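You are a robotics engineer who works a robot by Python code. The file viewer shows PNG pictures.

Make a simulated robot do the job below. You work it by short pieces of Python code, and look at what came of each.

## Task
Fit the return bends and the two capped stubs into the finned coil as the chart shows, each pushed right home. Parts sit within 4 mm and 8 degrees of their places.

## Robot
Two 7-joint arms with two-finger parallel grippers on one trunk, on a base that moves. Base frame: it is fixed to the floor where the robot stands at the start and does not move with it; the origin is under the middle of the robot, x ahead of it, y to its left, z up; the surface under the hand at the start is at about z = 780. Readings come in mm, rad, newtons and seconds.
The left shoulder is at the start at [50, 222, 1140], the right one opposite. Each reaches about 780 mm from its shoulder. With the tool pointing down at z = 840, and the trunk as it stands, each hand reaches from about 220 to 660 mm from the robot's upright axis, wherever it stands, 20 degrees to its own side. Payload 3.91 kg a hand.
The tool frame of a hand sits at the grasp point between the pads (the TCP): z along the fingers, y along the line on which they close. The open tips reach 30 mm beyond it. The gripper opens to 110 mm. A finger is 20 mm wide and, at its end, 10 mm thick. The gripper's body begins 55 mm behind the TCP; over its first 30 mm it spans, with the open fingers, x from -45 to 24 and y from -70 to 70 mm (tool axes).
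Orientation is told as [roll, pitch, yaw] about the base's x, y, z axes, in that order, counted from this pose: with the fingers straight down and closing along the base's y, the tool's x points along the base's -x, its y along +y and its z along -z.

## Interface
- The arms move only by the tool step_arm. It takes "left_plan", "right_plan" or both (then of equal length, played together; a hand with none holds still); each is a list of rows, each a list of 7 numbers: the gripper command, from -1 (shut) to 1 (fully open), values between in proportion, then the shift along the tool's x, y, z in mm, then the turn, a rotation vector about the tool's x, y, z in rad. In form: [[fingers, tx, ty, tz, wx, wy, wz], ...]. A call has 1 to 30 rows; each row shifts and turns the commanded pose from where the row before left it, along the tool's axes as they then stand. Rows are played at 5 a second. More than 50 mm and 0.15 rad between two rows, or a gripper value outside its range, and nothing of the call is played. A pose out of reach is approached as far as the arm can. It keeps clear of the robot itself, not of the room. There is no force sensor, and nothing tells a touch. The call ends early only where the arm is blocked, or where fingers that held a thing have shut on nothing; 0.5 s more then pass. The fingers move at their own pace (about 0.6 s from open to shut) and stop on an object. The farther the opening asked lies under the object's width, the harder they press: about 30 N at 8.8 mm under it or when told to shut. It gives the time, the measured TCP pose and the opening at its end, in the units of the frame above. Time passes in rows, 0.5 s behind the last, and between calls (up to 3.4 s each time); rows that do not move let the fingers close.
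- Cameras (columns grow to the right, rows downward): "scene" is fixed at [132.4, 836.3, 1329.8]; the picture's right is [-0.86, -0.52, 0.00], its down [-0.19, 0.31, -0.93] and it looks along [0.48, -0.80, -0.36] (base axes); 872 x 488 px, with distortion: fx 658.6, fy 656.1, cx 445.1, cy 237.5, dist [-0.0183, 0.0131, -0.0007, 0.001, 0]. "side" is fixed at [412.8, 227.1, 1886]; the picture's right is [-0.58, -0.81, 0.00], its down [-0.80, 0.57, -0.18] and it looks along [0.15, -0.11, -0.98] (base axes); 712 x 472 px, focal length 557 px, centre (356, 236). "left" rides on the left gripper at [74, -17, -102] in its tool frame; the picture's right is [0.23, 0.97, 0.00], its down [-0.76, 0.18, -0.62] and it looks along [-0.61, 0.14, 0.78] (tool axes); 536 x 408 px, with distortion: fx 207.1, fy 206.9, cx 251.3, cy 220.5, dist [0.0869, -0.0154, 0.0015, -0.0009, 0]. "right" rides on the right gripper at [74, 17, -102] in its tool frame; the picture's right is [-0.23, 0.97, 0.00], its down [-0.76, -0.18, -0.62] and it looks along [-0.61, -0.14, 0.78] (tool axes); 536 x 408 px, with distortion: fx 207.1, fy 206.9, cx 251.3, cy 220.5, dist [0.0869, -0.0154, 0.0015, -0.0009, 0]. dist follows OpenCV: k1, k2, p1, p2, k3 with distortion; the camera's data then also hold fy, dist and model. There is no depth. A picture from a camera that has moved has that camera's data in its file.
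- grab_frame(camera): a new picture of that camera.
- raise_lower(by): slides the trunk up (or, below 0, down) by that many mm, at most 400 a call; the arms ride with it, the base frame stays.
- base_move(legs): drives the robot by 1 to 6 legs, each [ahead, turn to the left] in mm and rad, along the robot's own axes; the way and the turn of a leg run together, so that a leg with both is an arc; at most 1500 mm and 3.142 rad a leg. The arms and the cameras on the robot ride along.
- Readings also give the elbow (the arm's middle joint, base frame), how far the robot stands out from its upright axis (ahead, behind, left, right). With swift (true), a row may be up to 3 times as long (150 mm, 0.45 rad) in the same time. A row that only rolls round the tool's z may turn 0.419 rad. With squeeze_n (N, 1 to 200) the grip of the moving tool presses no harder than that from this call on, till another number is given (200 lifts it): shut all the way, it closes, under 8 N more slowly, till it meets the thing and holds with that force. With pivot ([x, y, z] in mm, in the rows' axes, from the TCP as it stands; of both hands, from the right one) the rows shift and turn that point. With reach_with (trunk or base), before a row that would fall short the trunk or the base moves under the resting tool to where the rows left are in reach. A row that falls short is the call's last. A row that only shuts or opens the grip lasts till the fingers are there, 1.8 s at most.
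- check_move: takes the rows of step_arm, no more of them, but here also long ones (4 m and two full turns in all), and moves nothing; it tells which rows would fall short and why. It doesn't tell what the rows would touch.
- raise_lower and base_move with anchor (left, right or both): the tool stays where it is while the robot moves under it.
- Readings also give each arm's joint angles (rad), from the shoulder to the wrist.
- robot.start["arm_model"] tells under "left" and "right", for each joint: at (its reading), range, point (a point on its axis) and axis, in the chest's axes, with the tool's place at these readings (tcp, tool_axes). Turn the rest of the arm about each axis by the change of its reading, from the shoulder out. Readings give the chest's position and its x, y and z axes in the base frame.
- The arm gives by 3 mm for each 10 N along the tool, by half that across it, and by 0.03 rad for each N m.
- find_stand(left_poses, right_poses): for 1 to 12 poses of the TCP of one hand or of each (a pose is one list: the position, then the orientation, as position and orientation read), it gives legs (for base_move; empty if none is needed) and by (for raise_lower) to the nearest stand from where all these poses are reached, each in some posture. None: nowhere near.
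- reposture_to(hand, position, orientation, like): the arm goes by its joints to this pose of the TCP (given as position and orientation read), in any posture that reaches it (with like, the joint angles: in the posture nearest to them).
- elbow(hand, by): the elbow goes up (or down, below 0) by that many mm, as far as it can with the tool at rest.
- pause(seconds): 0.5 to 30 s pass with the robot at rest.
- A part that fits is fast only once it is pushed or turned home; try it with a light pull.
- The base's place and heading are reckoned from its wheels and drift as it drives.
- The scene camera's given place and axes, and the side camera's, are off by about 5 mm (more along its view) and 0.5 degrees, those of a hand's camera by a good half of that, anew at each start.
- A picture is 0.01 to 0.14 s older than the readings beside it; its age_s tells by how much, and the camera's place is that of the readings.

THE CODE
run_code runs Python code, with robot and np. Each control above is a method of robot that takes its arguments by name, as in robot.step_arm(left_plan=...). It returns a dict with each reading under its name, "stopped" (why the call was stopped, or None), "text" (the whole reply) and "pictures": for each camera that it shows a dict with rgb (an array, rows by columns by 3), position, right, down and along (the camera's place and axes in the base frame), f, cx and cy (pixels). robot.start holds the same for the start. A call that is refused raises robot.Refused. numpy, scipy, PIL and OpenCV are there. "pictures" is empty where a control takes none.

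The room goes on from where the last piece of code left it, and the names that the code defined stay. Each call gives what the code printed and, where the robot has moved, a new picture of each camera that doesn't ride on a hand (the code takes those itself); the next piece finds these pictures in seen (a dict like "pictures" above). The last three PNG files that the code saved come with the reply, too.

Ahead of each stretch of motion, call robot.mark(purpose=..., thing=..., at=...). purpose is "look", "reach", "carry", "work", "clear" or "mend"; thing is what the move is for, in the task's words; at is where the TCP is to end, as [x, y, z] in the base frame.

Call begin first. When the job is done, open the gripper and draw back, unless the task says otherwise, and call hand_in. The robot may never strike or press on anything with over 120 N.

Request:
begin()

```text
The code runs in /workdir/runs/start0.
clock: 0.0
left_position: [316.0, 130.4, 1182.8]
left_orientation: [-0.001, -0.001, 0.0]
left_finger_gap: 109.8
left_joint angles: [2.187, 0.688, -1.449, 1.937, 2.224, -1.847, 1.374]
left_elbow: [247.0, 394.9, 1284.0]
right_position: [371.1, -161.6, 1112.4]
right_orientation: [0.001, 0.001, 0.0]
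right_finger_gap: 109.9
right_joint angles: [1.684, 0.723, -1.133, 1.941, -1.285, 2.011, -1.84]
right_elbow: [280.5, -406.5, 1175.9]
trunk travel left (down, up): [-382.0, 101.0]
robot x, y, heading: [2.8, -0.8, -0.0]
stands out: [415.0, 293.0, 457.0, 474.0]
chest position: [-0.8, 0.0, 1139.6]
chest axes: [[1.0, 0.0, 0.0], [0.0, 1.0, 0.0], [0.0, 0.0, 1.0]]
at 0 s; pictures: scene, side
```

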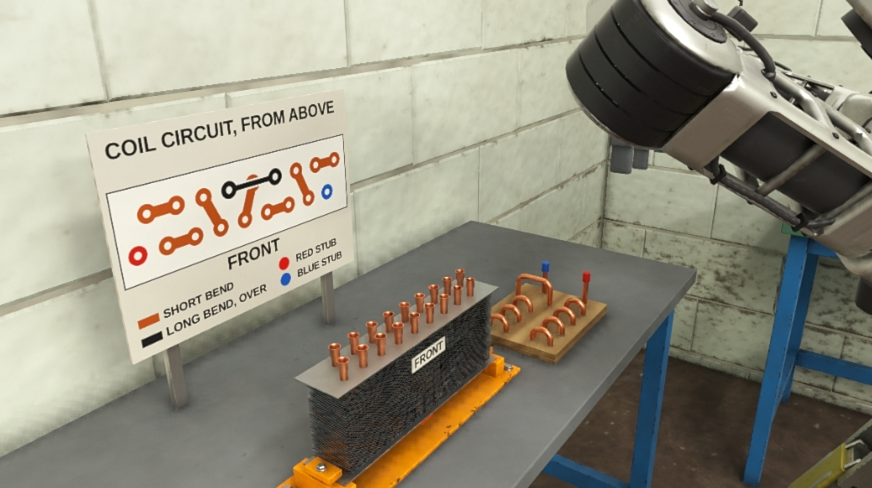

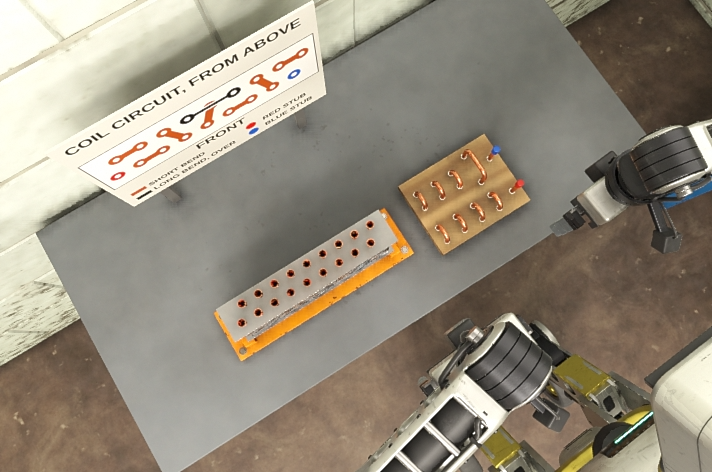

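```python
from PIL import Image
import cv2, json
print(robot.start.keys())
for k,v in robot.start.items():
    if k not in('pictures',): print(k, v)
P=robot.start['pictures']
for k,v in P.items():
    print(k,{a:b for a,b in v.items() if a!='rgb'})
def crop(pic,box,s,name):
    im=pic['rgb'] if isinstance(pic,dict) else pic
    x0,y0,x1,y1=box
    Image.fromarray(im[y0:y1,x0:x1]).resize((int((x1-x0)*s),int((y1-y0)*s)),Image.BICUBIC).save(name)
crop(P['scene'],(80,80,380,370),4,'a.png')
crop(P['scene'],(280,240,620,420),4,'b.png')
crop(P['side'],(200,120,540,370),4,'c.png')
```

```text
dict_keys(['stopped', 'text', 'clock', 'left_position', 'left_orientation', 'left_finger_gap', 'left_joint angles', 'left_elbow', 'right_position', 'right_orientation', 'right_finger_gap', 'right_joint angles', 'right_elbow', 'trunk travel left (down, up)', 'robot x, y, heading', 'stands out', 'chest position', 'chest axes', 'pictures', 'arm_model'])
stopped None
text clock: 0.0
left_position: [316.0, 130.4, 1182.8]
left_orientation: [-0.001, -0.001, 0.0]
left_finger_gap: 109.8
left_joint angles: [2.187, 0.688, -1.449, 1.937, 2.224, -1.847, 1.374]
left_elbow: [247.0, 394.9, 1284.0]
right_position: [371.1, -161.6, 1112.4]
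right_orientation: [0.001, 0.001, 0.0]
right_finger_gap: 109.9
right_joint angles: [1.684, 0.723, -1.133, 1.941, -1.285, 2.011, -1.84]
right_elbow: [280.5, -406.5, 1175.9]
trunk travel left (down, up): [-382.0, 101.0]
robot x, y, heading: [2.8, -0.8, -0.0]
stands out: [415.0, 293.0, 457.0, 474.0]
chest position: [-0.8, 0.0, 1139.6]
chest axes: [[1.0, 0.0, 0.0], [0.0, 1.0, 0.0], [0.0, 0.0, 1.0]]
clock 0.0
left_position [316.0, 130.4, 1182.8]
left_orientation [-0.001, -0.001, 0.0]
left_finger_gap 109.8
left_joint angles [2.187, 0.688, -1.449, 1.937, 2.224, -1.847, 1.374]
left_elbow [247.0, 394.9, 1284.0]
right_position [371.1, -161.6, 1112.4]
right_orientation [0.001, 0.001, 0.0]
right_finger_gap 109.9
right_joint angles [1.684, 0.723, -1.133, 1.941, -1.285, 2.011, -1.84]
right_elbow [280.5, -406.5, 1175.9]
trunk travel left (down, up) [-382.0, 101.0]
robot x, y, heading [2.8, -0.8, -0.0]
stands out [415.0, 293.0, 457.0, 474.0]
chest position [-0.8, 0.0, 1139.6]
chest axes [[1.0, 0.0, 0.0], [0.0, 1.0, 0.0], [0.0, 0.0, 1.0]]
arm_model {'left': {'at': [2.1876, 0.68749, -1.44862, 1.93679, 2.22285, -1.84708, 1.37375], 'range': [[-1.15192, 2.96706], [-0.40143, 2.56563], [-2.56563, 2.56563], [0.03491, 2.51327], [-2.86234, 2.86234], [-2.00713, 2.00713], [-3.00197, 3.00197]], 'point': [[50.0, 157.8, 0.0], [50.0, 222.2, 0.0], [106.3, 278.9, 39.9], [246.5, 395.8, 142.3], [278.8, 315.2, 179.1], [315.6, 130.4, 232.6], [315.6, 130.4, 177.6]], 'axis': [[0.0, -1.0, 0.0], [-0.5784, 0.0, 0.8157], [-0.6304, -0.6346, -0.447], [0.6372, -0.0942, -0.7649], [-0.1882, 0.9434, -0.2731], [-0.9807, -0.1956, 0.0004], [0.0003, 0.0004, 1.0]], 'slides': [False, False, False, False, False, False, False], 'tcp': [315.6, 130.3, 42.6], 'tool_axes': [[-1.0, 0.0002, 0.0003], [0.0002, 1.0, -0.0004], [-0.0003,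 -0.0004, -1.0]]}, 'right': {'at': [1.68407, 0.72257, -1.13272, 1.94133, -1.28386, 2.00992, -1.83923], 'range': [[-1.15192, 2.96706], [-0.40143, 2.56563], [-2.56563, 2.56563], [0.03491, 2.51327], [-2.86234, 2.86234], [-2.00713, 2.00713], [-3.00197, 3.00197]], 'point': [[50.0, -157.8, 0.0], [50.0, -222.2, 0.0], [116.5, -281.3, 7.6], [282.7, -405.5, 35.0], [322.7, -332.5, 79.3], [369.8, -161.6, 162.6], [369.8, -161.6, 107.6]], 'axis': [[0.0, -1.0, 0.0], [0.113, 0.0, -0.9936], [0.7453, -0.6613, 0.0847], [-0.381, -0.3182, 0.8681], [0.2402, 0.8726, 0.4253], [-0.9641, 0.2654, 0.0], [0.0, 0.0001, -1.0]], 'slides': [False, False, False, False, False, False, False], 'tcp': [369.8, -161.5, -27.4], 'tool_axes': [[-1.0, 0.0002, 0.0], [0.0002, 1.0, 0.0001], [0.0, 0.0001, -1.0]]}}
scene {'position': array([ 132.4,  836.3, 1329.8]), 'right': array([-0.8553, -0.5181,  0.    ]), 'down': array([-0.1886,  0.3114, -0.9314]), 'along': array([ 0.4825, -0.7966, -0.3641]), 'f': 658.6, 'cx': 445.1, 'cy': 237.5, 'fy': 656.1, 'dist': array([-0.0183,  0.0131, -0.0007,  0.001 ,  0.    ]), 'model': 'radial', 'age_s': 0.029}
right {'position': array([ 296.5, -144.4, 1214.7]), 'right': array([ 0.2273,  0.9738, -0.0012]), 'down': array([ 0.7607, -0.1768,  0.6246]), 'along': array([ 0.6081, -0.1428, -0.781 ]), 'f': 207.1, 'cx': 251.3, 'cy': 220.5, 'fy': 206.9, 'dist': array([ 0.0869, -0.0154,  0.0015, -0.0009,  0.    ]), 'model': 'radial', 'age_s': 0.043}
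left {'position': array([ 241. ,  113.5, 1285.6]), 'right': array([-2.270e-01,  9.739e-01, -9.000e-04]), 'down': array([0.7614, 0.1781, 0.6233]), 'along': array([ 0.6072,  0.1407, -0.782 ]), 'f': 207.1, 'cx': 251.3, 'cy': 220.5, 'fy': 206.9, 'dist': array([ 0.0869, -0.0154,  0.0015, -0.0009,  0.    ]), 'model': 'radial', 'age_s': 0.022}
side {'position': array([ 412.8,  227.1, 1886. ]), 'right': array([-0.5804, -0.8143,  0.    ]), 'down': array([-0.8008,  0.5709, -0.181 ]), 'along': array([ 0.1474, -0.1051, -0.9835]), 'f': 557.1, 'cx': 356.0, 'cy': 236.0, 'age_s': 0.017}
at 0 s; pictures: a.png, b.png, c.png
```

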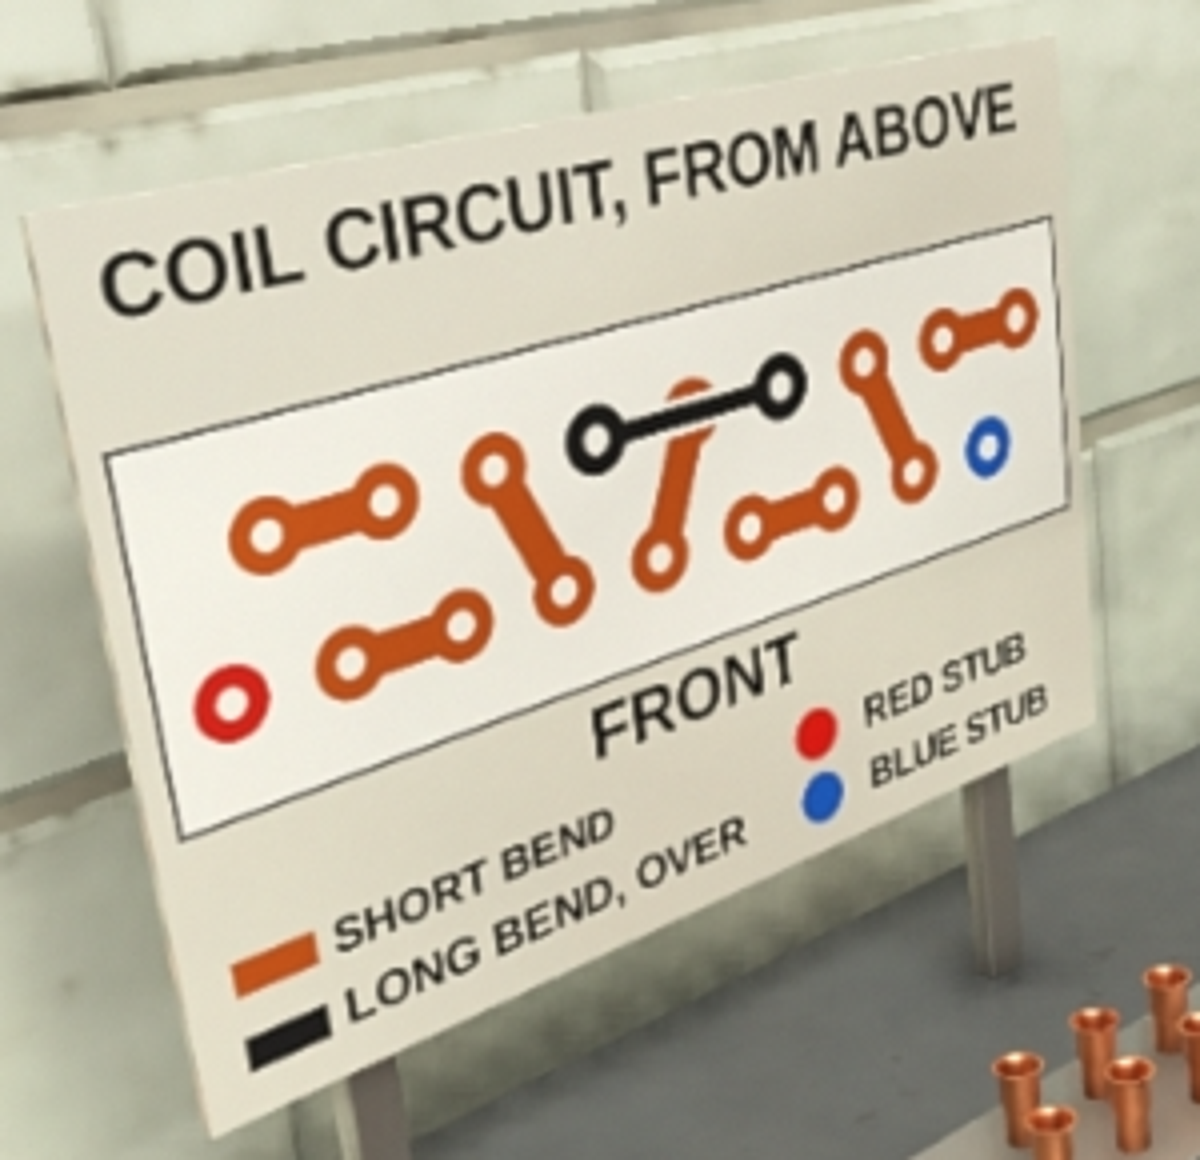

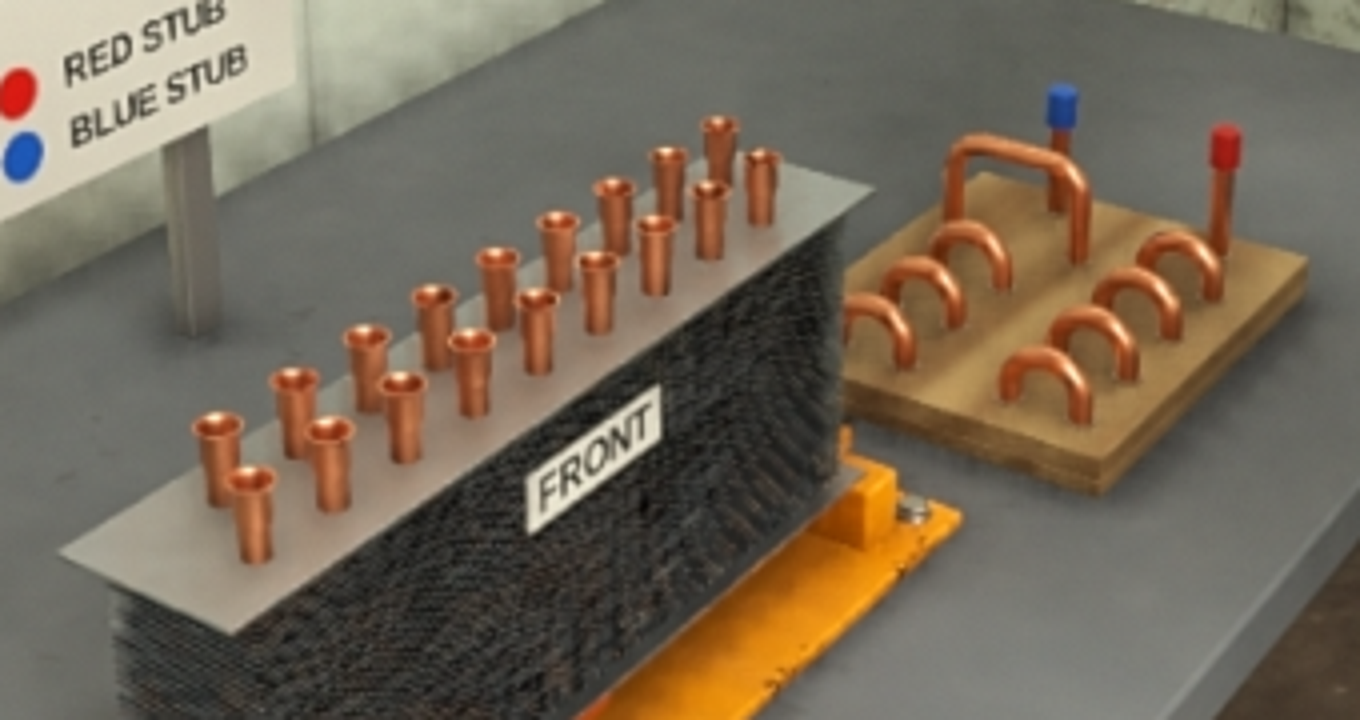

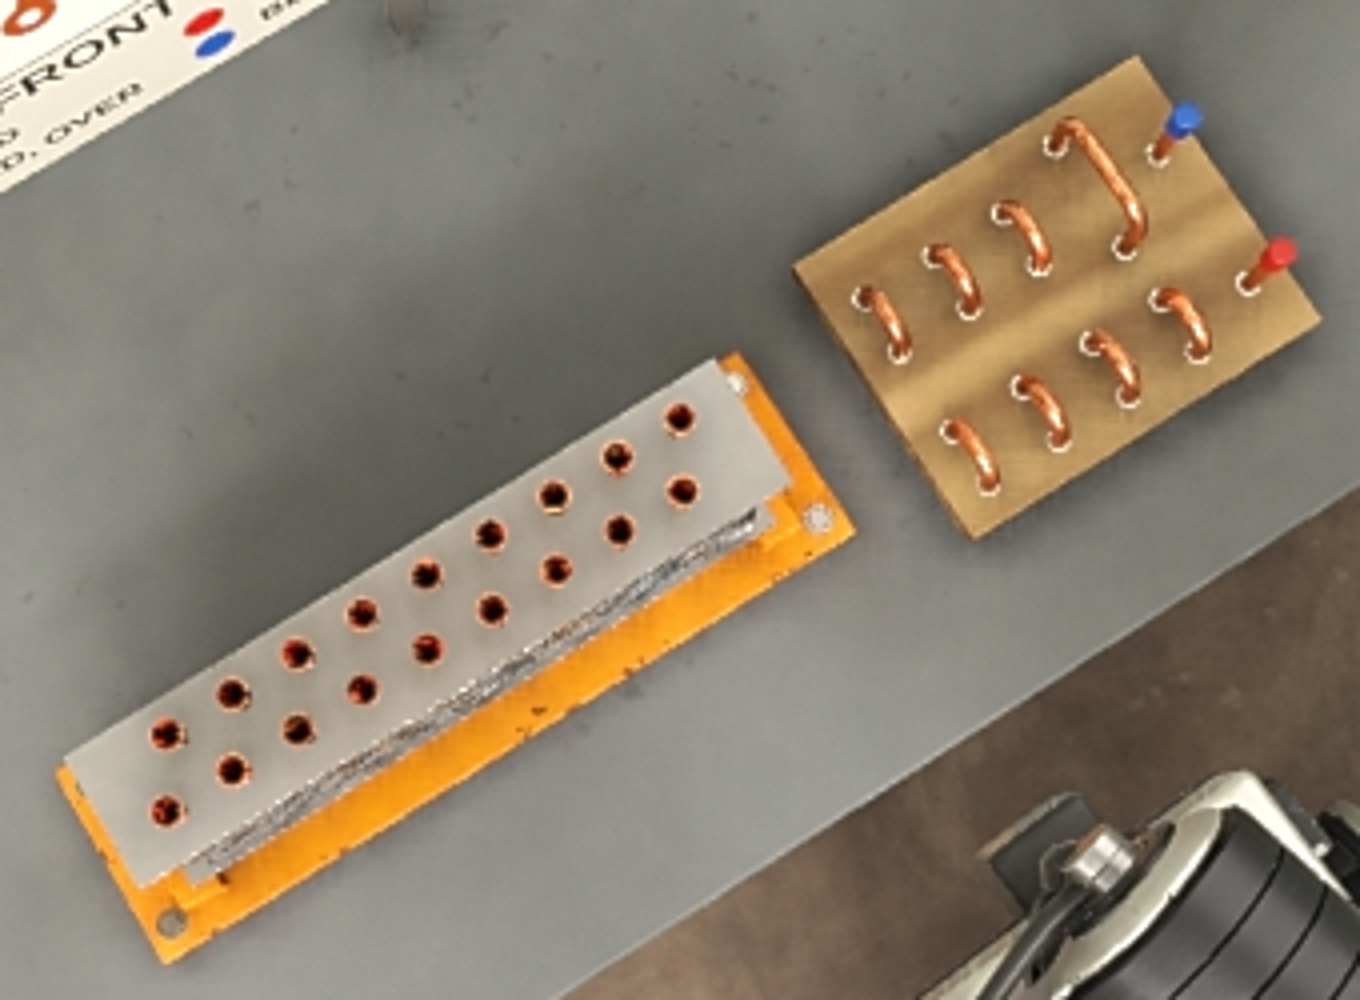

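```python
crop(P['left'],(0,0,536,408),2.5,'a.png')
crop(P['right'],(0,0,536,408),2.5,'b.png')
crop(P['side'],(50,0,350,210),4,'c.png')
```

```text
at 0 s; pictures: a.png, b.png, c.png
```

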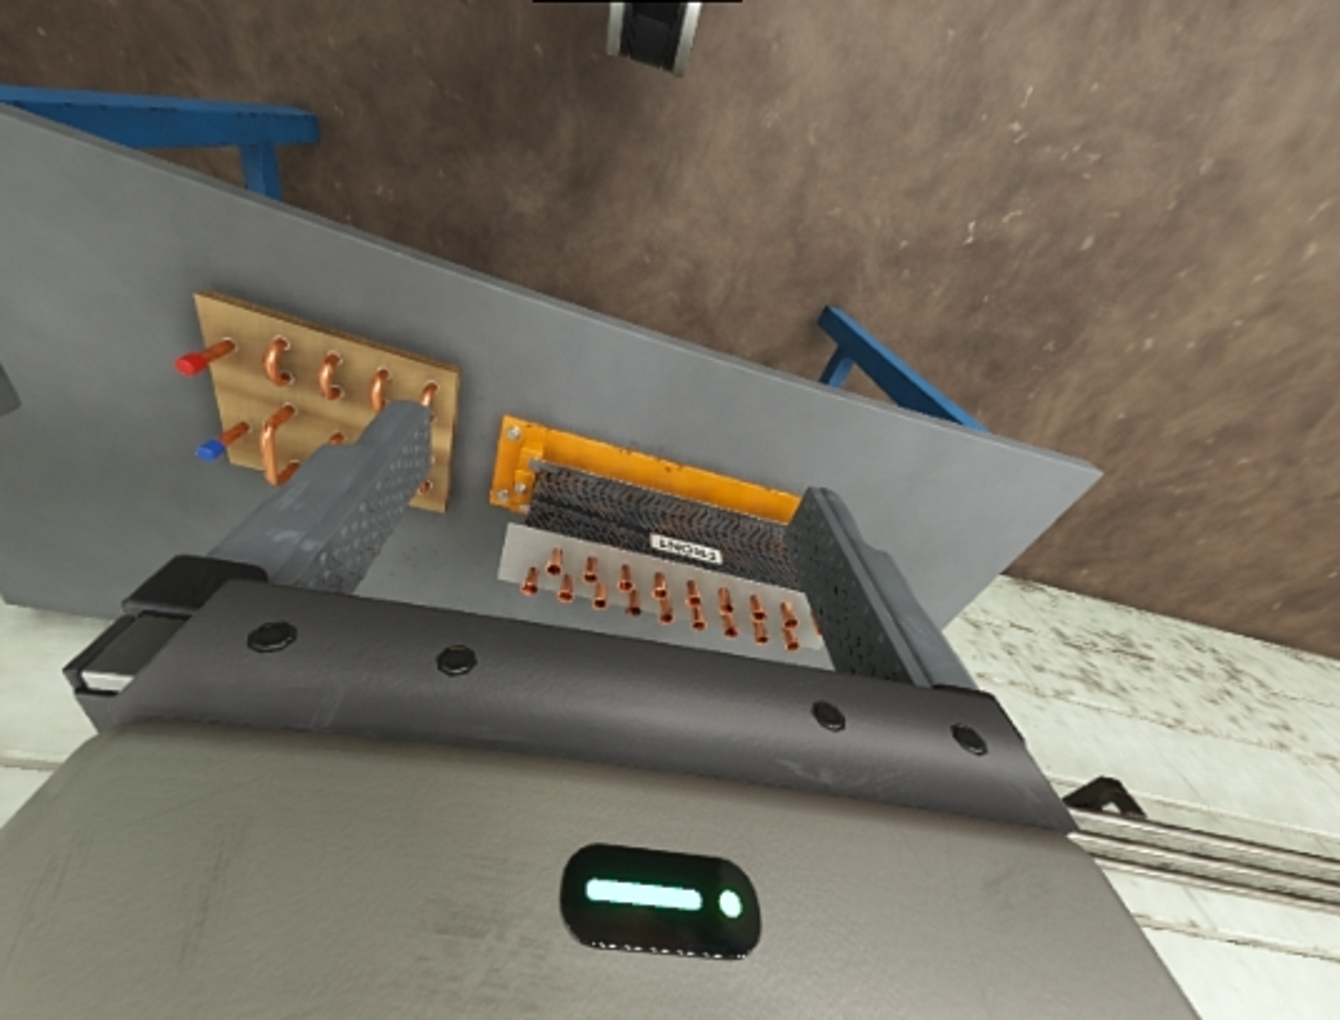

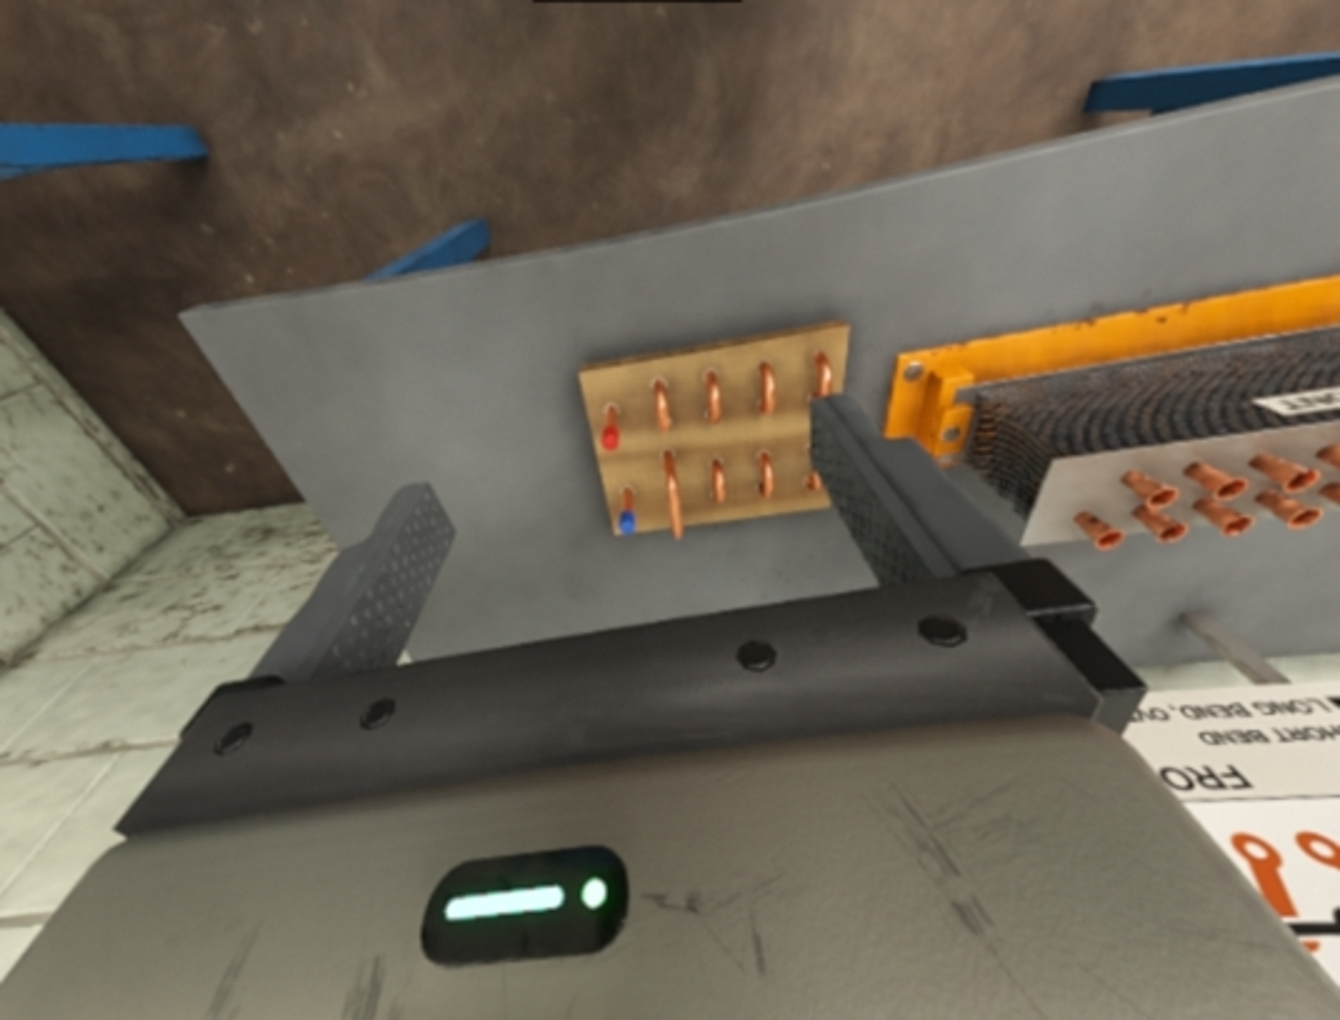

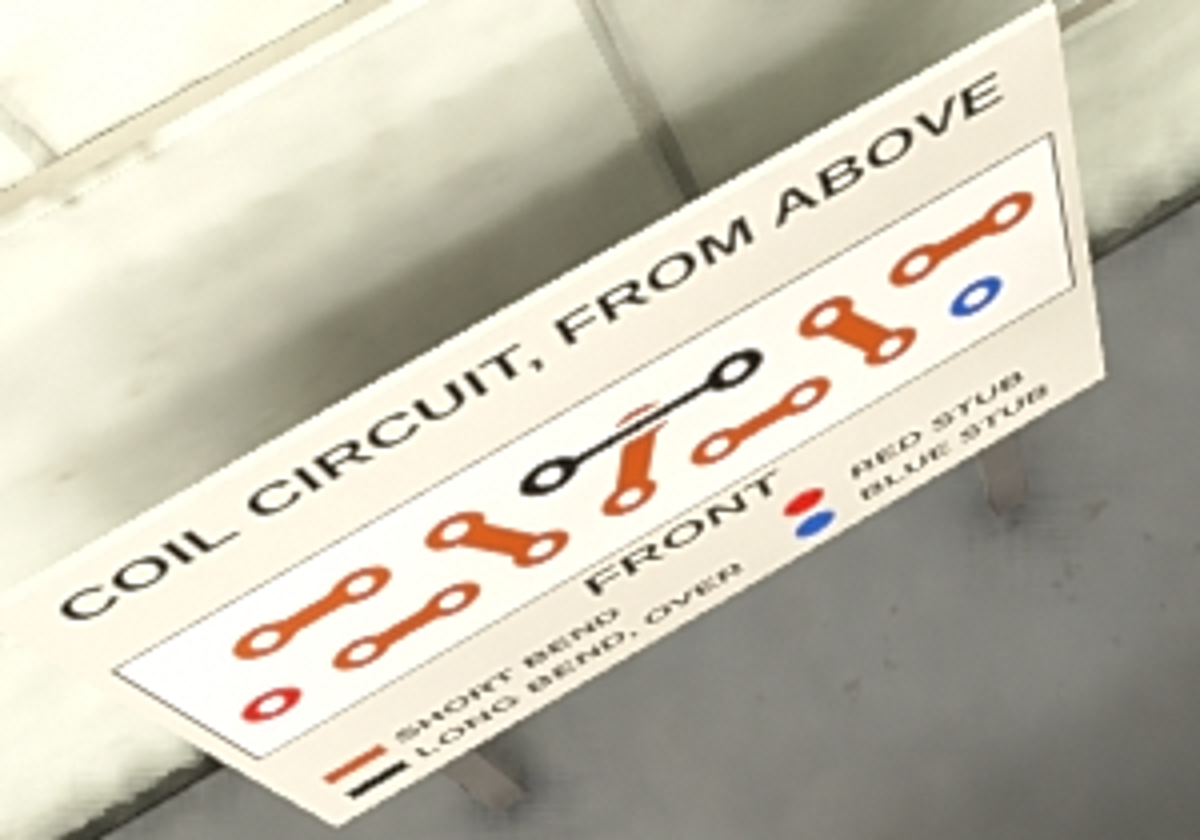

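```python
from scipy.spatial.transform import Rotation as Rot
from scipy.optimize import least_squares
def grab(cam,n=1):
    ims=[]
    for i in range(n):
        r=robot.grab_frame(camera=cam); p=r['pictures'][cam]; ims.append(p['rgb'].astype(np.float32))
    p=dict(p); p['rgb']=np.clip(np.mean(ims,0)+.5,0,255).astype(np.uint8); p['r']={k:v for k,v in r.items() if k not in('pictures',)}
    return p
A0={c:grab(c,4) for c in ('scene','side','left','right')}
print(A0['right']['r'])
def Kd(p):
    K=np.array([[p['f'],0,p['cx']],[0,p.get('fy',p['f']),p['cy']],[0,0,1.]])
    return K,np.array(p.get('dist',np.zeros(5)),float)
def camR(p):
    R=np.array([p['right'],p['down'],p['along']]).T
    u,s,vt=np.linalg.svd(R); return u@vt
def projRC(p,X,R,C):
    K,d=Kd(p); X=np.atleast_2d(np.array(X,float))
    c=(X-C)@R; x=c[:,0]/c[:,2]; y=c[:,1]/c[:,2]; r2=x*x+y*y
    k=1+d[0]*r2+d[1]*r2*r2+d[4]*r2**3
    xd=x*k+2*d[2]*x*y+d[3]*(r2+2*x*x); yd=y*k+d[2]*(r2+2*y*y)+2*d[3]*x*y
    return np.c_[K[0,0]*xd+K[0,2],K[1,1]*yd+K[1,2]]
def RC(p,corr=None):
    R=camR(p); C=np.array(p['position'],float)
    if corr is not None:
        C=C+R@corr[:3]; R=R@Rot.from_rotvec(corr[3:6]).as_matrix()
    return R,C
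def proj(p,X,corr=None): return projRC(p,X,*RC(p,corr))
def ray(p,uv,corr=None):
    K,d=Kd(p); R,C=RC(p,corr)
    n=cv2.undistortPointsIter(np.array(uv,float).reshape(-1,1,2),K,d,None,None,(3,100,1e-10)).reshape(-1,2)
    D=np.c_[n,np.ones(len(n))]@R.T
    return C,D/np.linalg.norm(D,axis=1)[:,None]
def onz(p,uv,z,corr=None):
    C,D=ray(p,uv,corr); return C+D*((z-C[2])/D[:,2])[:,None]
def tri(obs):
    M=np.zeros((3,3));b=np.zeros(3);L=[]
    for o in obs:
        C,D=ray(*o); d=D[0]; Q=np.eye(3)-np.outer(d,d); M+=Q;b+=Q@C;L.append((C,Q))
    X=np.linalg.solve(M,b); return X,[np.linalg.norm(Q@(X-C)) for C,Q in L]
np.set_printoptions(precision=2,suppress=True,linewidth=150)
sideB=np.array([(166,733),(232,693),(297,653),(362,613),(426,574),(490,535),(554,496),(617,457),(680,418)])/4+(200,120)
sideF=np.array([(166,810),(232,769),(297,729),(362,689),(427,649),(492,609),(556,569),(619,530),(682,491)])/4+(200,120)
scB=np.array([(218,424),(294,379),(367,336),(434,296),(498,258),(558,222),(614,188),(668,157),(720,125)])/4+(280,240)
scF=np.array([(252,479),(330,430),(403,384),(472,340),(537,300),(599,261),(657,225),(711,190),(763,158)])/4+(280,240)
for nm,a,b in(('B',sideB,scB),('F',sideF,scF)):
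    for i in range(9): print(nm,i,*tri([(A0['side'],a[i]),(A0['scene'],b[i])]))
crop(A0['left'],(190,200,340,275),9,'a.png')
crop(A0['right'],(400,160,536,235),9,'b.png')
crop(A0['right'],(220,115,350,230),9,'c.png')
```

```text
{'stopped': None, 'text': 'taken', 'taken': ''}
B 0 [571.98 349.9  946.62] [np.float64(0.36853678089383446), np.float64(0.36853678089347774)]
B 1 [570.03 318.19 946.17] [np.float64(0.4818122224705453), np.float64(0.4818122224704133)]
B 2 [567.96 286.36 946.01] [np.float64(0.2434929663844034), np.float64(0.24349296638455456)]
B 3 [566.19 254.5  945.55] [np.float64(0.3105813828750268), np.float64(0.3105813828748014)]
B 4 [564.08 222.9  945.43] [np.float64(0.201686156905071), np.float64(0.20168615690520636)]
B 5 [562.09 191.15 945.25] [np.float64(0.222901069282307), np.float64(0.22290106928239137)]
B 6 [560.26 159.26 944.94] [np.float64(0.4223887551578456), np.float64(0.4223887551576555)]
B 7 [558.45 127.29 944.18] [np.float64(0.2965237817394295), np.float64(0.2965237817394095)]
B 8 [556.43  95.19 944.45] [np.float64(0.12473364975151971), np.float64(0.12473364975150962)]
F 0 [545.3  367.46 946.61] [np.float64(0.3710154825226722), np.float64(0.37101548252270694)]
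F 1 [543.46 335.68 946.29] [np.float64(0.3321427343034635), np.float64(0.33214273430362556)]
F 2 [541.44 304.2  946.22] [np.float64(0.2578365359089965), np.float64(0.2578365359087526)]
F 3 [539.4  272.51 946.32] [np.float64(0.1928023821735581), np.float64(0.19280238217362958)]
F 4 [537.43 240.64 945.83] [np.float64(0.14404419717079295), np.float64(0.14404419717081712)]
F 5 [535.35 208.52 945.73] [np.float64(0.056356845693497214), np.float64(0.05635684569357222)]
F 6 [533.49 176.48 945.34] [np.float64(0.1008828203644065), np.float64(0.10088282036438492)]
F 7 [531.53 144.91 945.52] [np.float64(0.14925977626826223), np.float64(0.14925977626823445)]
F 8 [529.53 113.03 945.16] [np.float64(0.3121086198658811), np.float64(0.31210861986577376)]
at 0 s; pictures: a.png, b.png, c.png
```

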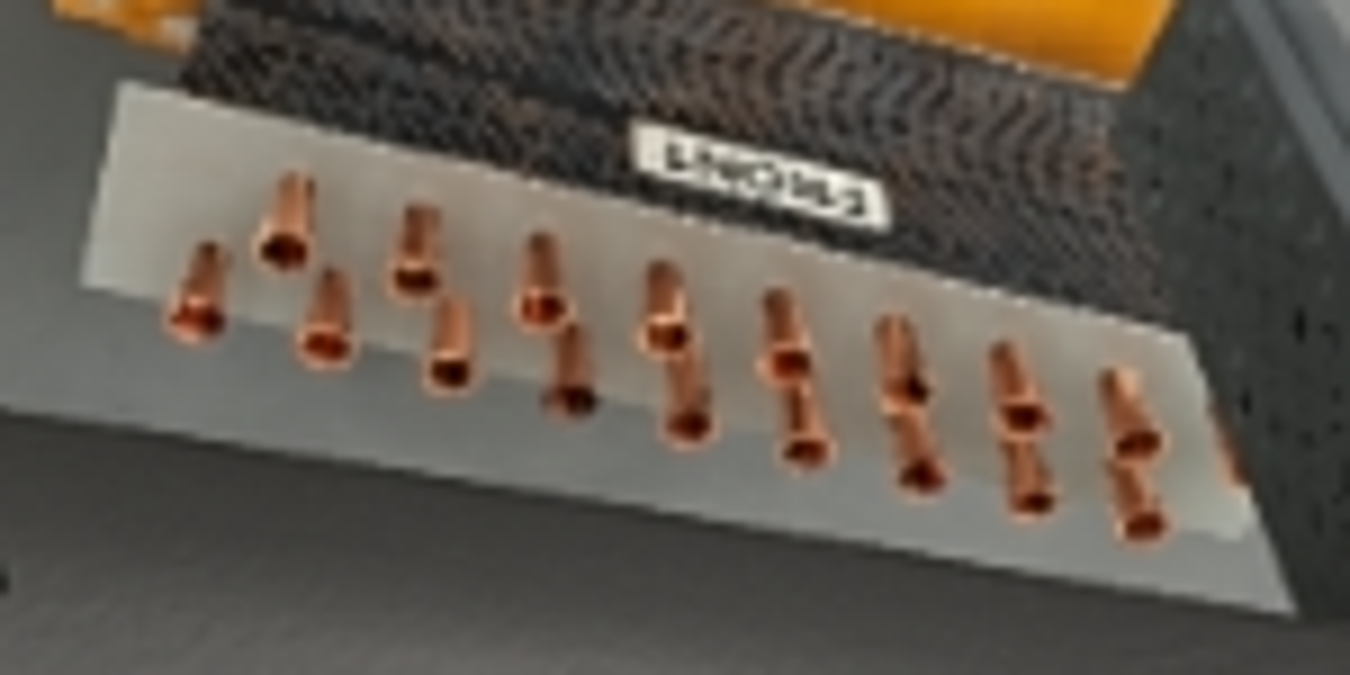

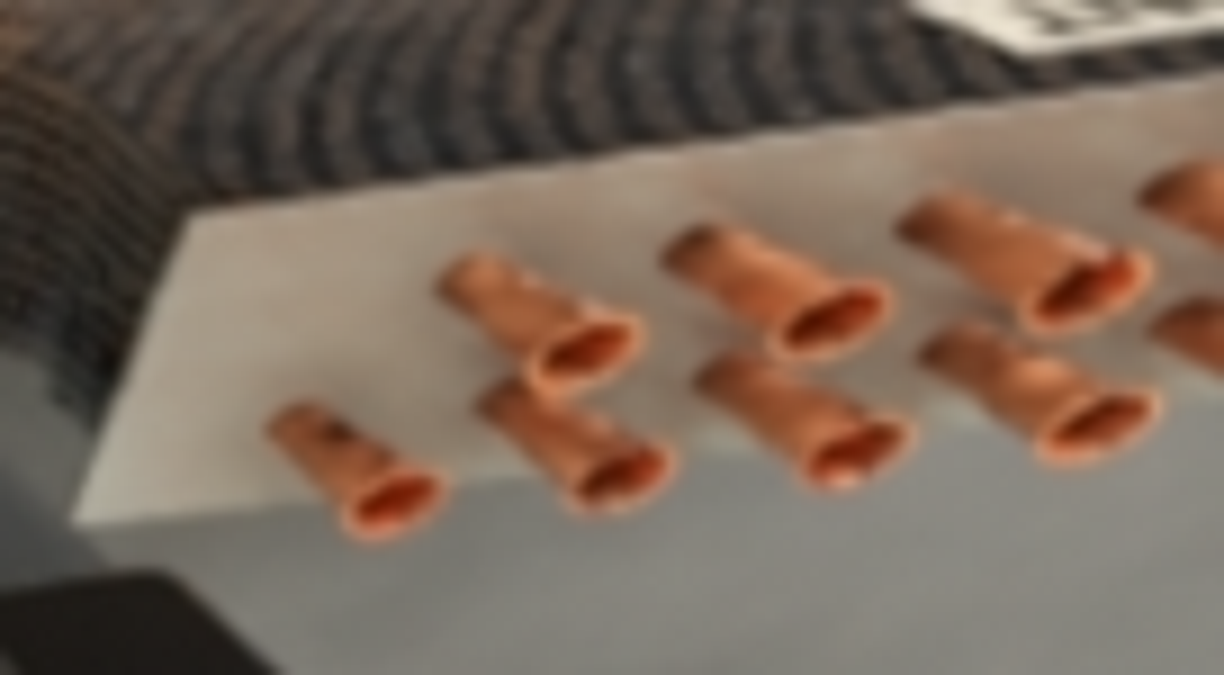

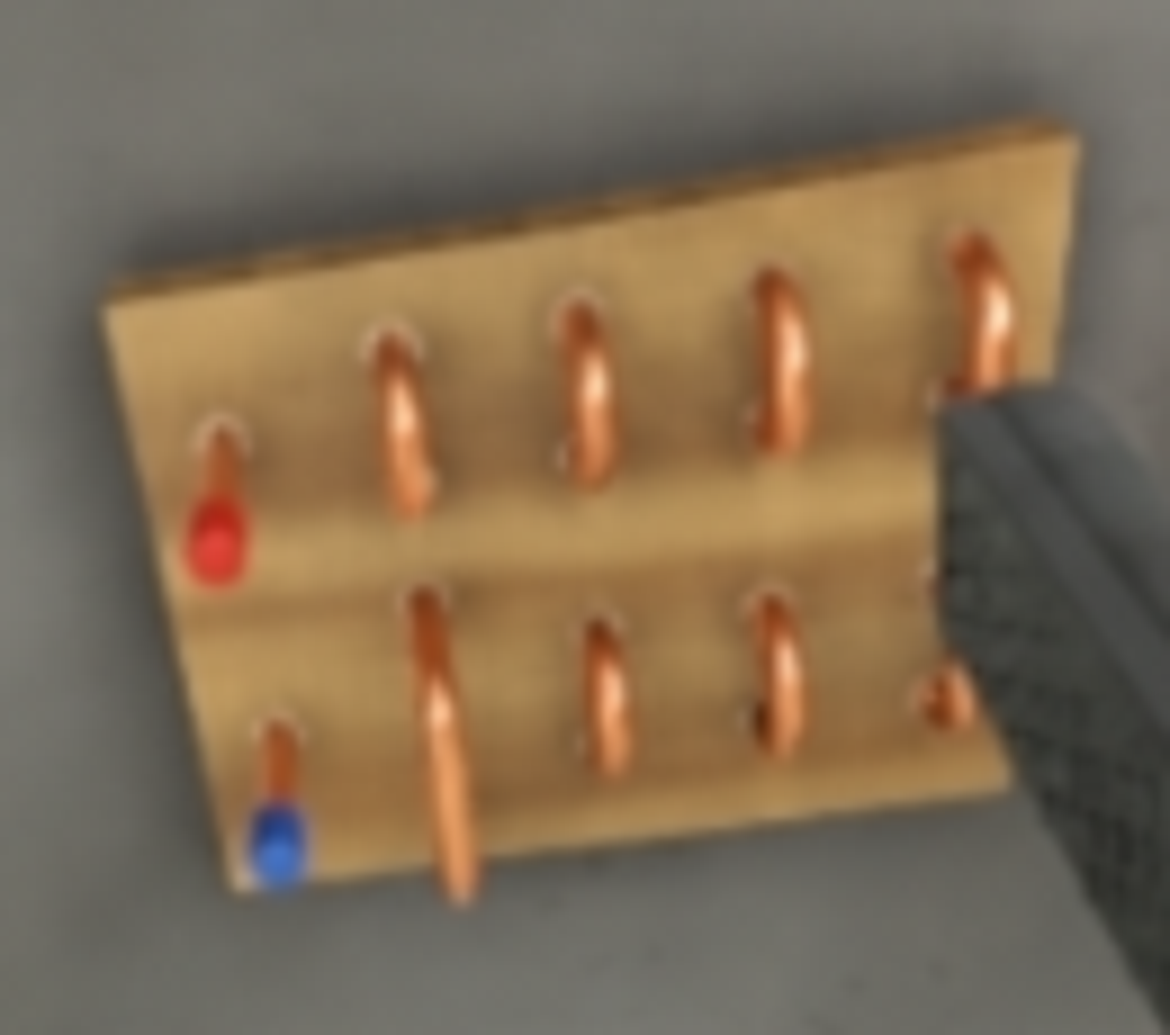

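```python
crop(A0['side'],(392,125,540,262),8,'a.png')
crop(A0['scene'],(480,250,615,370),9,'b.png')
crop(A0['left'],(60,105,200,215),9,'c.png')
```

```text
at 0 s; pictures: a.png, b.png, c.png
```

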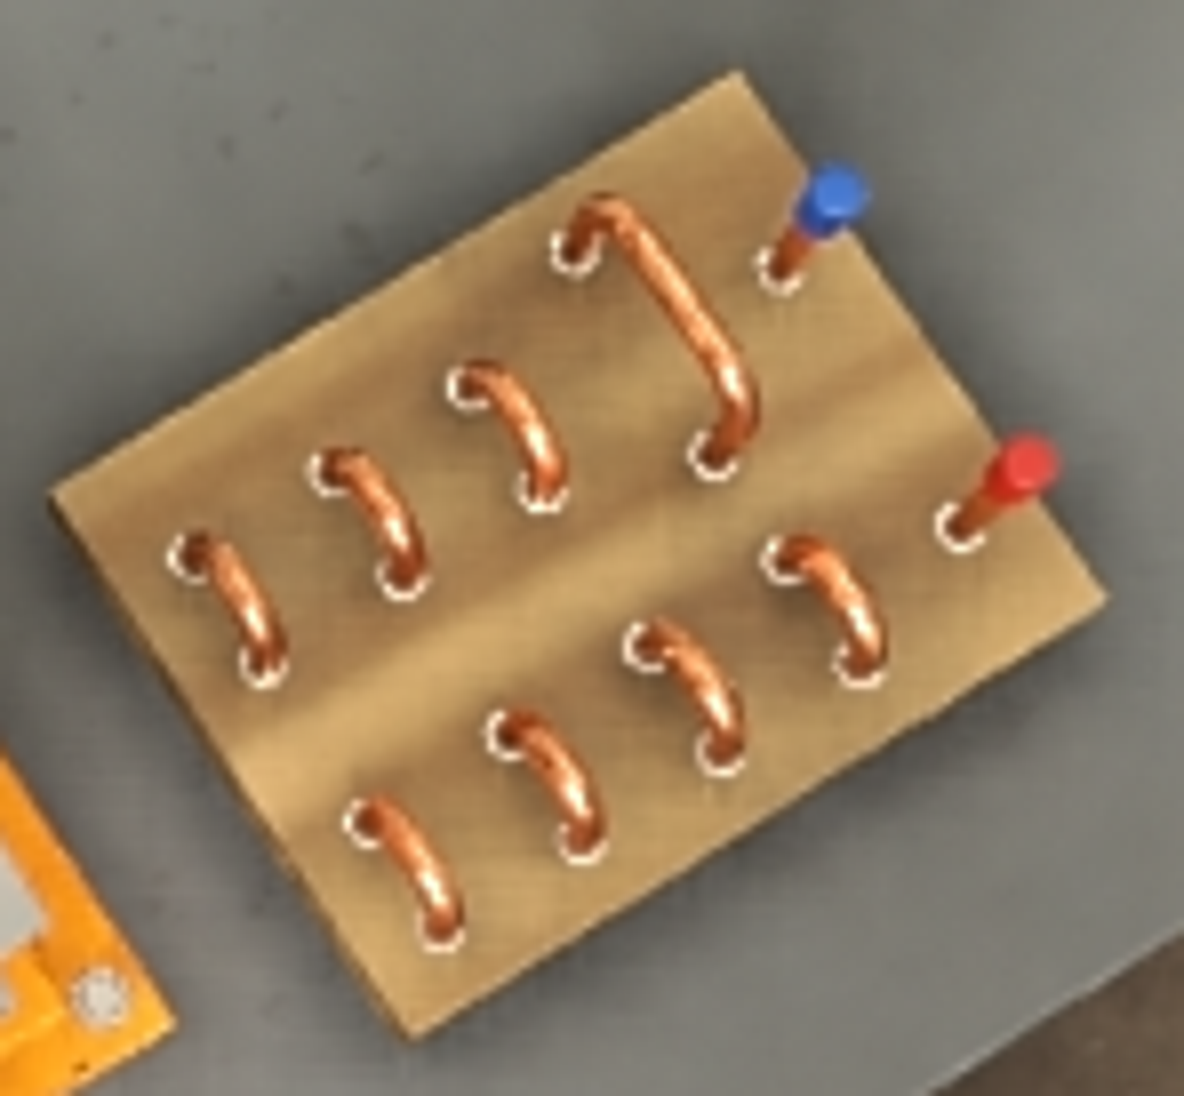

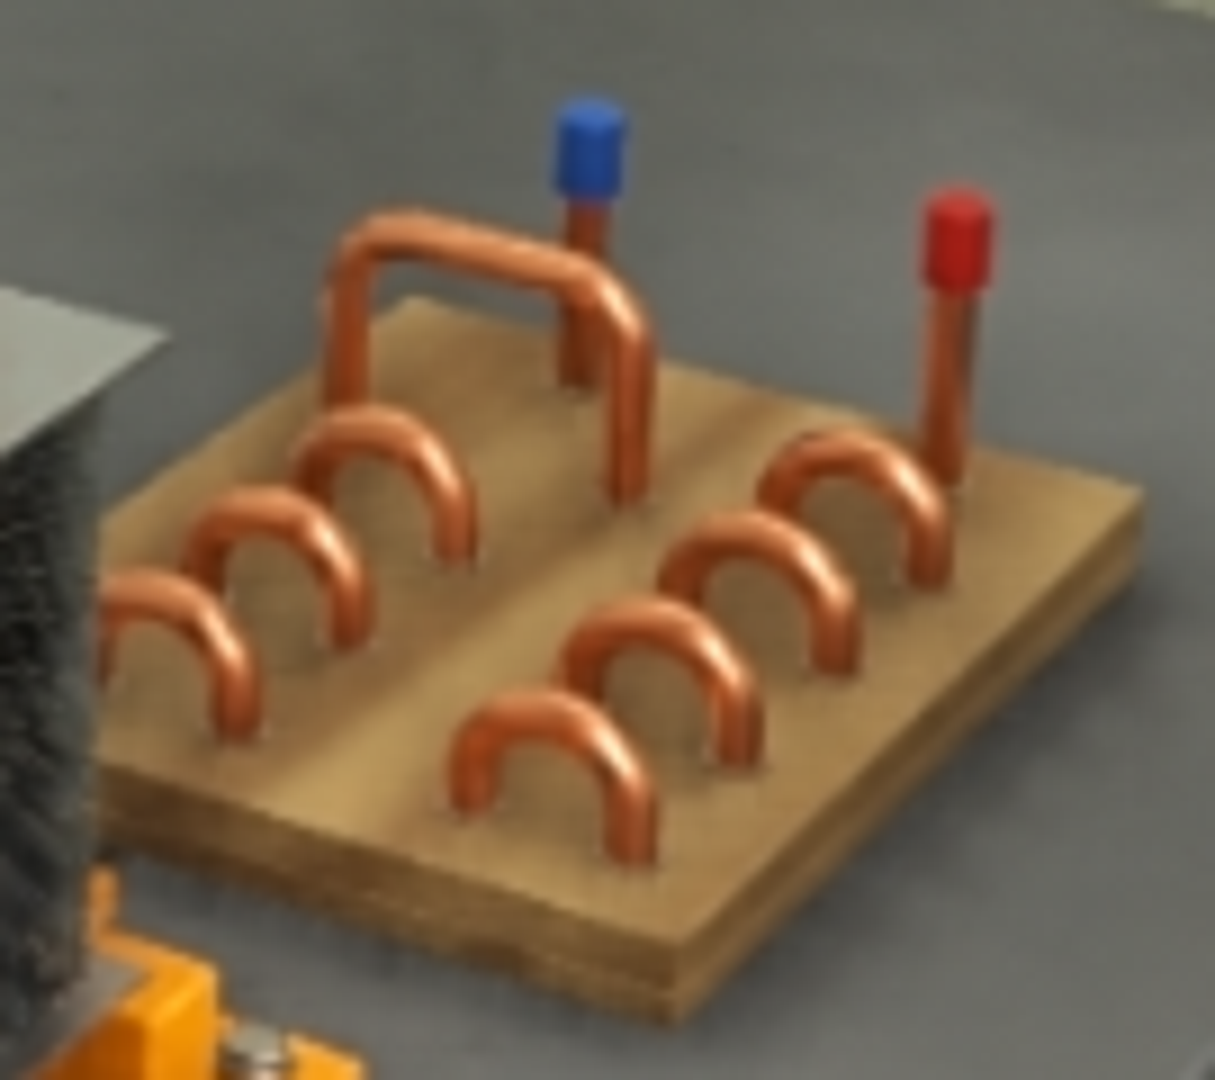

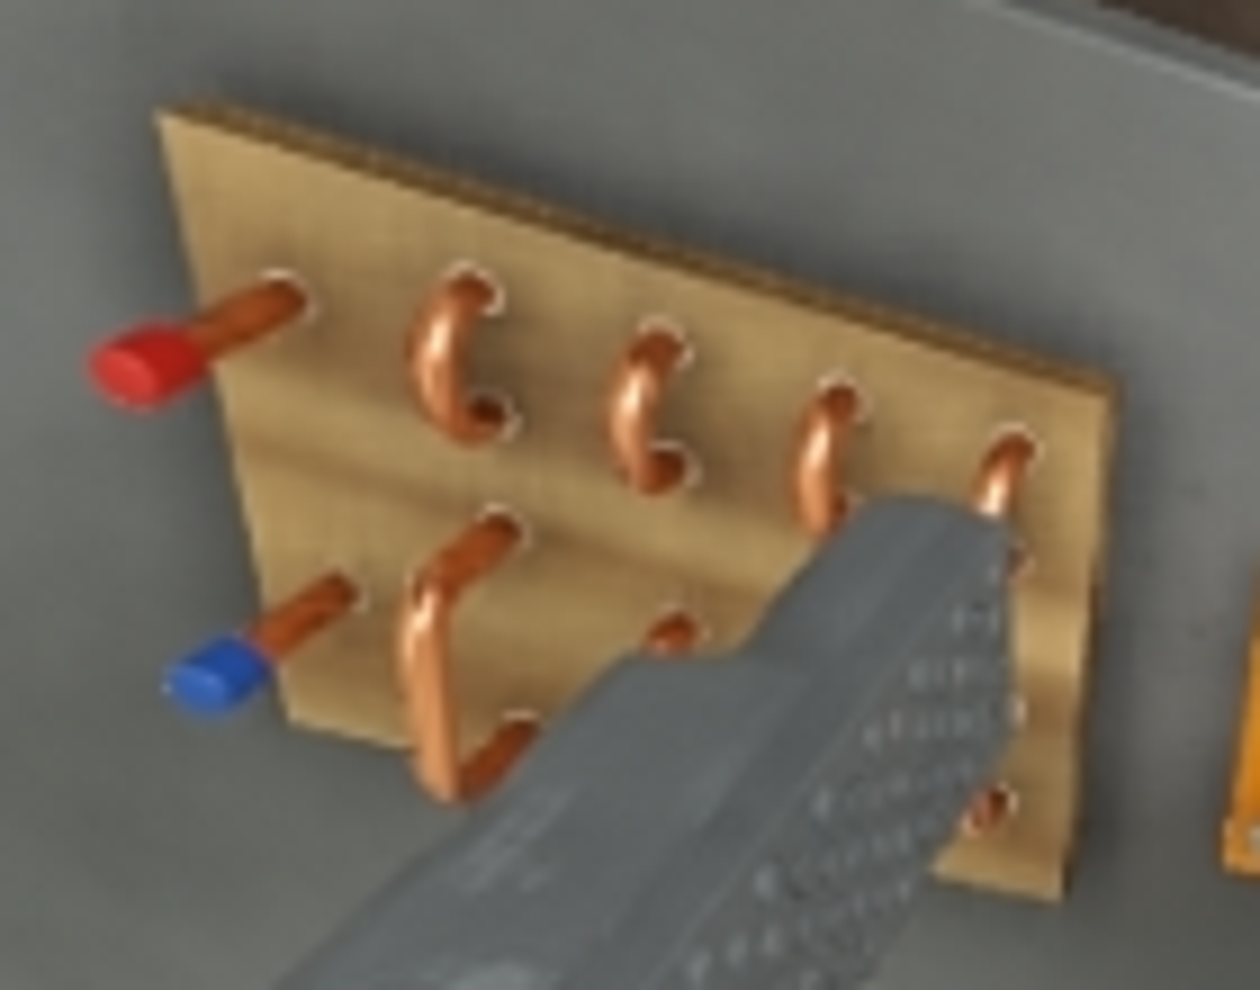

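```python
OBS=[]  # (cam, pic, name, uv, sigma)
def add(cam,pic,org,s,d,sig=0.35):
    for k,v in d.items(): OBS.append((cam,pic,k,np.array(v,float)/s+org,sig))
add('side',A0['side'],(0,0),1,{**{f'B{i}':sideB[i] for i in range(9)},**{f'F{i}':sideF[i] for i in range(9)}},0.25)
add('scene',A0['scene'],(0,0),1,{**{f'B{i}':scB[i] for i in range(9)},**{f'F{i}':scF[i] for i in range(9)}},0.25)
add('side',A0['side'],(392,125),8,dict(cFL=(50,492),cFR=(738,70),cNR=(1109,597),cNL=(414,1038),hf0f=(193,557),hf0n=(263,663),hf1f=(333,470),hf1n=(403,576),hf2f=(471,384),hf2n=(542,490),hf3f=(575,251),hf3n=(714,455),hf4c=(780,270),hn0f=(369,821),hn0n=(440,928),hn1f=(510,733),hn1n=(581,840),hn2f=(648,646),hn2n=(720,752),hn3f=(786,560),hn3n=(860,664),hn4c=(960,526),tblue=(838,191),tred=(1030,462)),0.25)
add('scene',A0['scene'],(480,250),9,dict(cFR=(415,296),cNR=(1145,490),cNL=(680,945),tblue=(592,113),tred=(960,203)),0.35)
add('scene',A0['scene'],(480,250),9,dict(hn0n=(631,855),hn1n=(737,757),hn2n=(833,665),hn3n=(928,578),hf0n=(236,732),hf1n=(347,640),hf2n=(453,556),hf3n=(626,495),hf4c=(578,378)),0.6)
add('left',A0['left'],(60,105),9,dict(cNR=(158,115),cNL=(1112,398),cFL=(1060,902),cFR=(290,718),tred=(128,368),tblue=(198,683),hn4c=(285,297),hn3n=(472,291),hn2n=(662,346),hn1n=(840,400),hn0n=(1012,451),hn3f=(487,413),hn2f=(668,468),hf3n=(500,528),hf4c=(338,592)),0.4)
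add('right',A0['right'],(220,115),9,dict(cNR=(105,310),cNL=(1078,138),cFR=(234,892),tred=(217,555),tblue=(280,860),hn4c=(221,440),hn3n=(392,348),hn2n=(579,315),hn1n=(772,283),hn0n=(970,250)),0.4)
add('left',A0['left'],(190,200),9,dict(F8=(284,247),F7=(414,276),F6=(541,305),F5=(666,333),F4=(787,360),F3=(906,386),F2=(1022,413),F1=(1136,439),B8=(197,317),B7=(325,345),B6=(450,372),B5=(571,398),B4=(689,424),B3=(805,450),B2=(919,475),B1=(1030,499),B0=(1140,523),pNR=(120,82),pFR=(82,287)),0.3)
add('right',A0['right'],(400,160),9,dict(F8=(586,349),F7=(831,319),F6=(1088,290),B8=(394,503),B7=(621,476),B6=(855,450),B5=(1098,424),pNR=(190,216),pFR=(73,526)),0.3)
add('scene',A0['scene'],(280,240),4,dict(pNR=(877,188),pNL=(232,633),pFL=(58,552)),0.5)
add('side',A0['side'],(200,120),4,dict(pFR=(713,359),pNR=(795,481),pNL=(143,888),pFL=(63,761)),0.5)
M0=dict(cx=550,cy=231,cz=945,cyaw=-0.062,pitch=31.75,pl=160,pw=33,pz=-25,bx=550,by=-75,bz=797,byaw=-0.06,bw=78,bl=105,s=42,rn=-40,rf=40,oy=0,st=65)
def rz(a): return Rot.from_euler('z',a).as_matrix()
def pt(n,M):
    p=M['pitch']
    if n[0] in 'FB':
        i=int(n[1]); b=n[0]=='B'
        return np.array([M['cx'],M['cy'],M['cz']])+rz(M['cyaw'])@[(1 if b else -1)*p*0.4330,-(i+0.5*b-4.25)*p,0]
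    if n[0]=='p':
        return np.array([M['cx'],M['cy'],M['cz']])+rz(M['cyaw'])@[M['pw']*(1 if n[1]=='F' else -1),M['pl']*(1 if n[2]=='L' else -1),M['pz']]
    O=np.array([M['bx'],M['by'],M['bz']]);R=rz(M['byaw'])
    if n[0]=='c': return O+R@[M['bw']*(1 if n[1]=='F' else -1),M['bl']*(1 if n[2]=='L' else -1),0]
    if n[0]=='t': return pt('hf4c' if n=='tblue' else 'hn4c',M)+[0,0,M['st']]
    if n[0]=='h':
        j=int(n[2]); h=p*(1 if n[1:3]=='f3' else .5)*{'f':1,'n':-1,'c':0}[n[3]]
        return O+R@[M['r'+n[1]]+h,-(j-2)*M['s']+M['oy'],0]
CAMS=['scene','side','left','right']
def bundle(verbose=True):
    keys=list(M0); 
    def un(x): return dict(zip(keys,x[:len(keys)])),{c:x[len(keys)+6*i:len(keys)+6*i+6] for i,c in enumerate(CAMS)}
    def res(x):
        M,CC=un(x); r=[]
        for cam,pic,n,uv,sg in OBS: r+=list((proj(pic,pt(n,M),CC[cam])[0]-uv)/sg)
        for c in CAMS:
            k=1 if c in('scene','side') else .6
            r+=list(CC[c][:3]/(np.array([3,3,5])*k))+list(CC[c][3:]/(0.006*k))
        return np.array(r)
    s=least_squares(res,np.r_[[M0[k] for k in keys],np.zeros(24)],x_scale='jac')
    M,CC=un(s.x); sd=np.sqrt(np.diag(np.linalg.inv(s.jac.T@s.jac)))
    if verbose:
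        print('rms',np.sqrt(np.mean(s.fun**2)))
        for i,k in enumerate(keys): print(k,round(M[k],4),round(sd[i],3),end=' | ')
        print()
        for c in CAMS: print(c,CC[c][:3],np.degrees(CC[c][3:]))
        for i,o in enumerate(OBS):
            if np.abs(s.fun[2*i:2*i+2]).max()>2.2: print(o[0],o[2],s.fun[2*i:2*i+2])
    return M,CC
M,CC=bundle()
```

```text
rms 0.6794166870120525
cx 552.5968 1.904 | cy 232.4954 1.513 | cz 950.0282 2.166 | cyaw -0.0634 0.002 | pitch 31.748 0.131 | pl 165.0127 0.695 | pw 32.8581 0.261 | pz -24.13 0.308 | bx 522.3254 2.109 | by -116.4856 1.723 | bz 795.0607 2.792 | byaw -0.0635 0.002 | bw 82.3472 0.407 | bl 105.1196 0.49 | s 42.1484 0.192 | rn -47.0696 0.31 | rf 32.9555 0.281 | oy -0.4868 0.219 | st 59.404 0.494 | 
scene [-1.08  3.33  0.91] [ 0.49 -0.05  0.13]
side [ 0.86 -3.31 -0.08] [-0.13 -0.18  0.23]
left [-0.95 -0.82 -3.44] [ 0.29 -0.05 -0.05]
right [ 1.7   0.17 -1.34] [ 0.14  0.01 -0.15]
left cNL [-2.27  0.95]
left tred [-1.18  2.78]
side pFL [-0.18 -2.28]
at 0 s; pictures: none, as the robot has not moved
```

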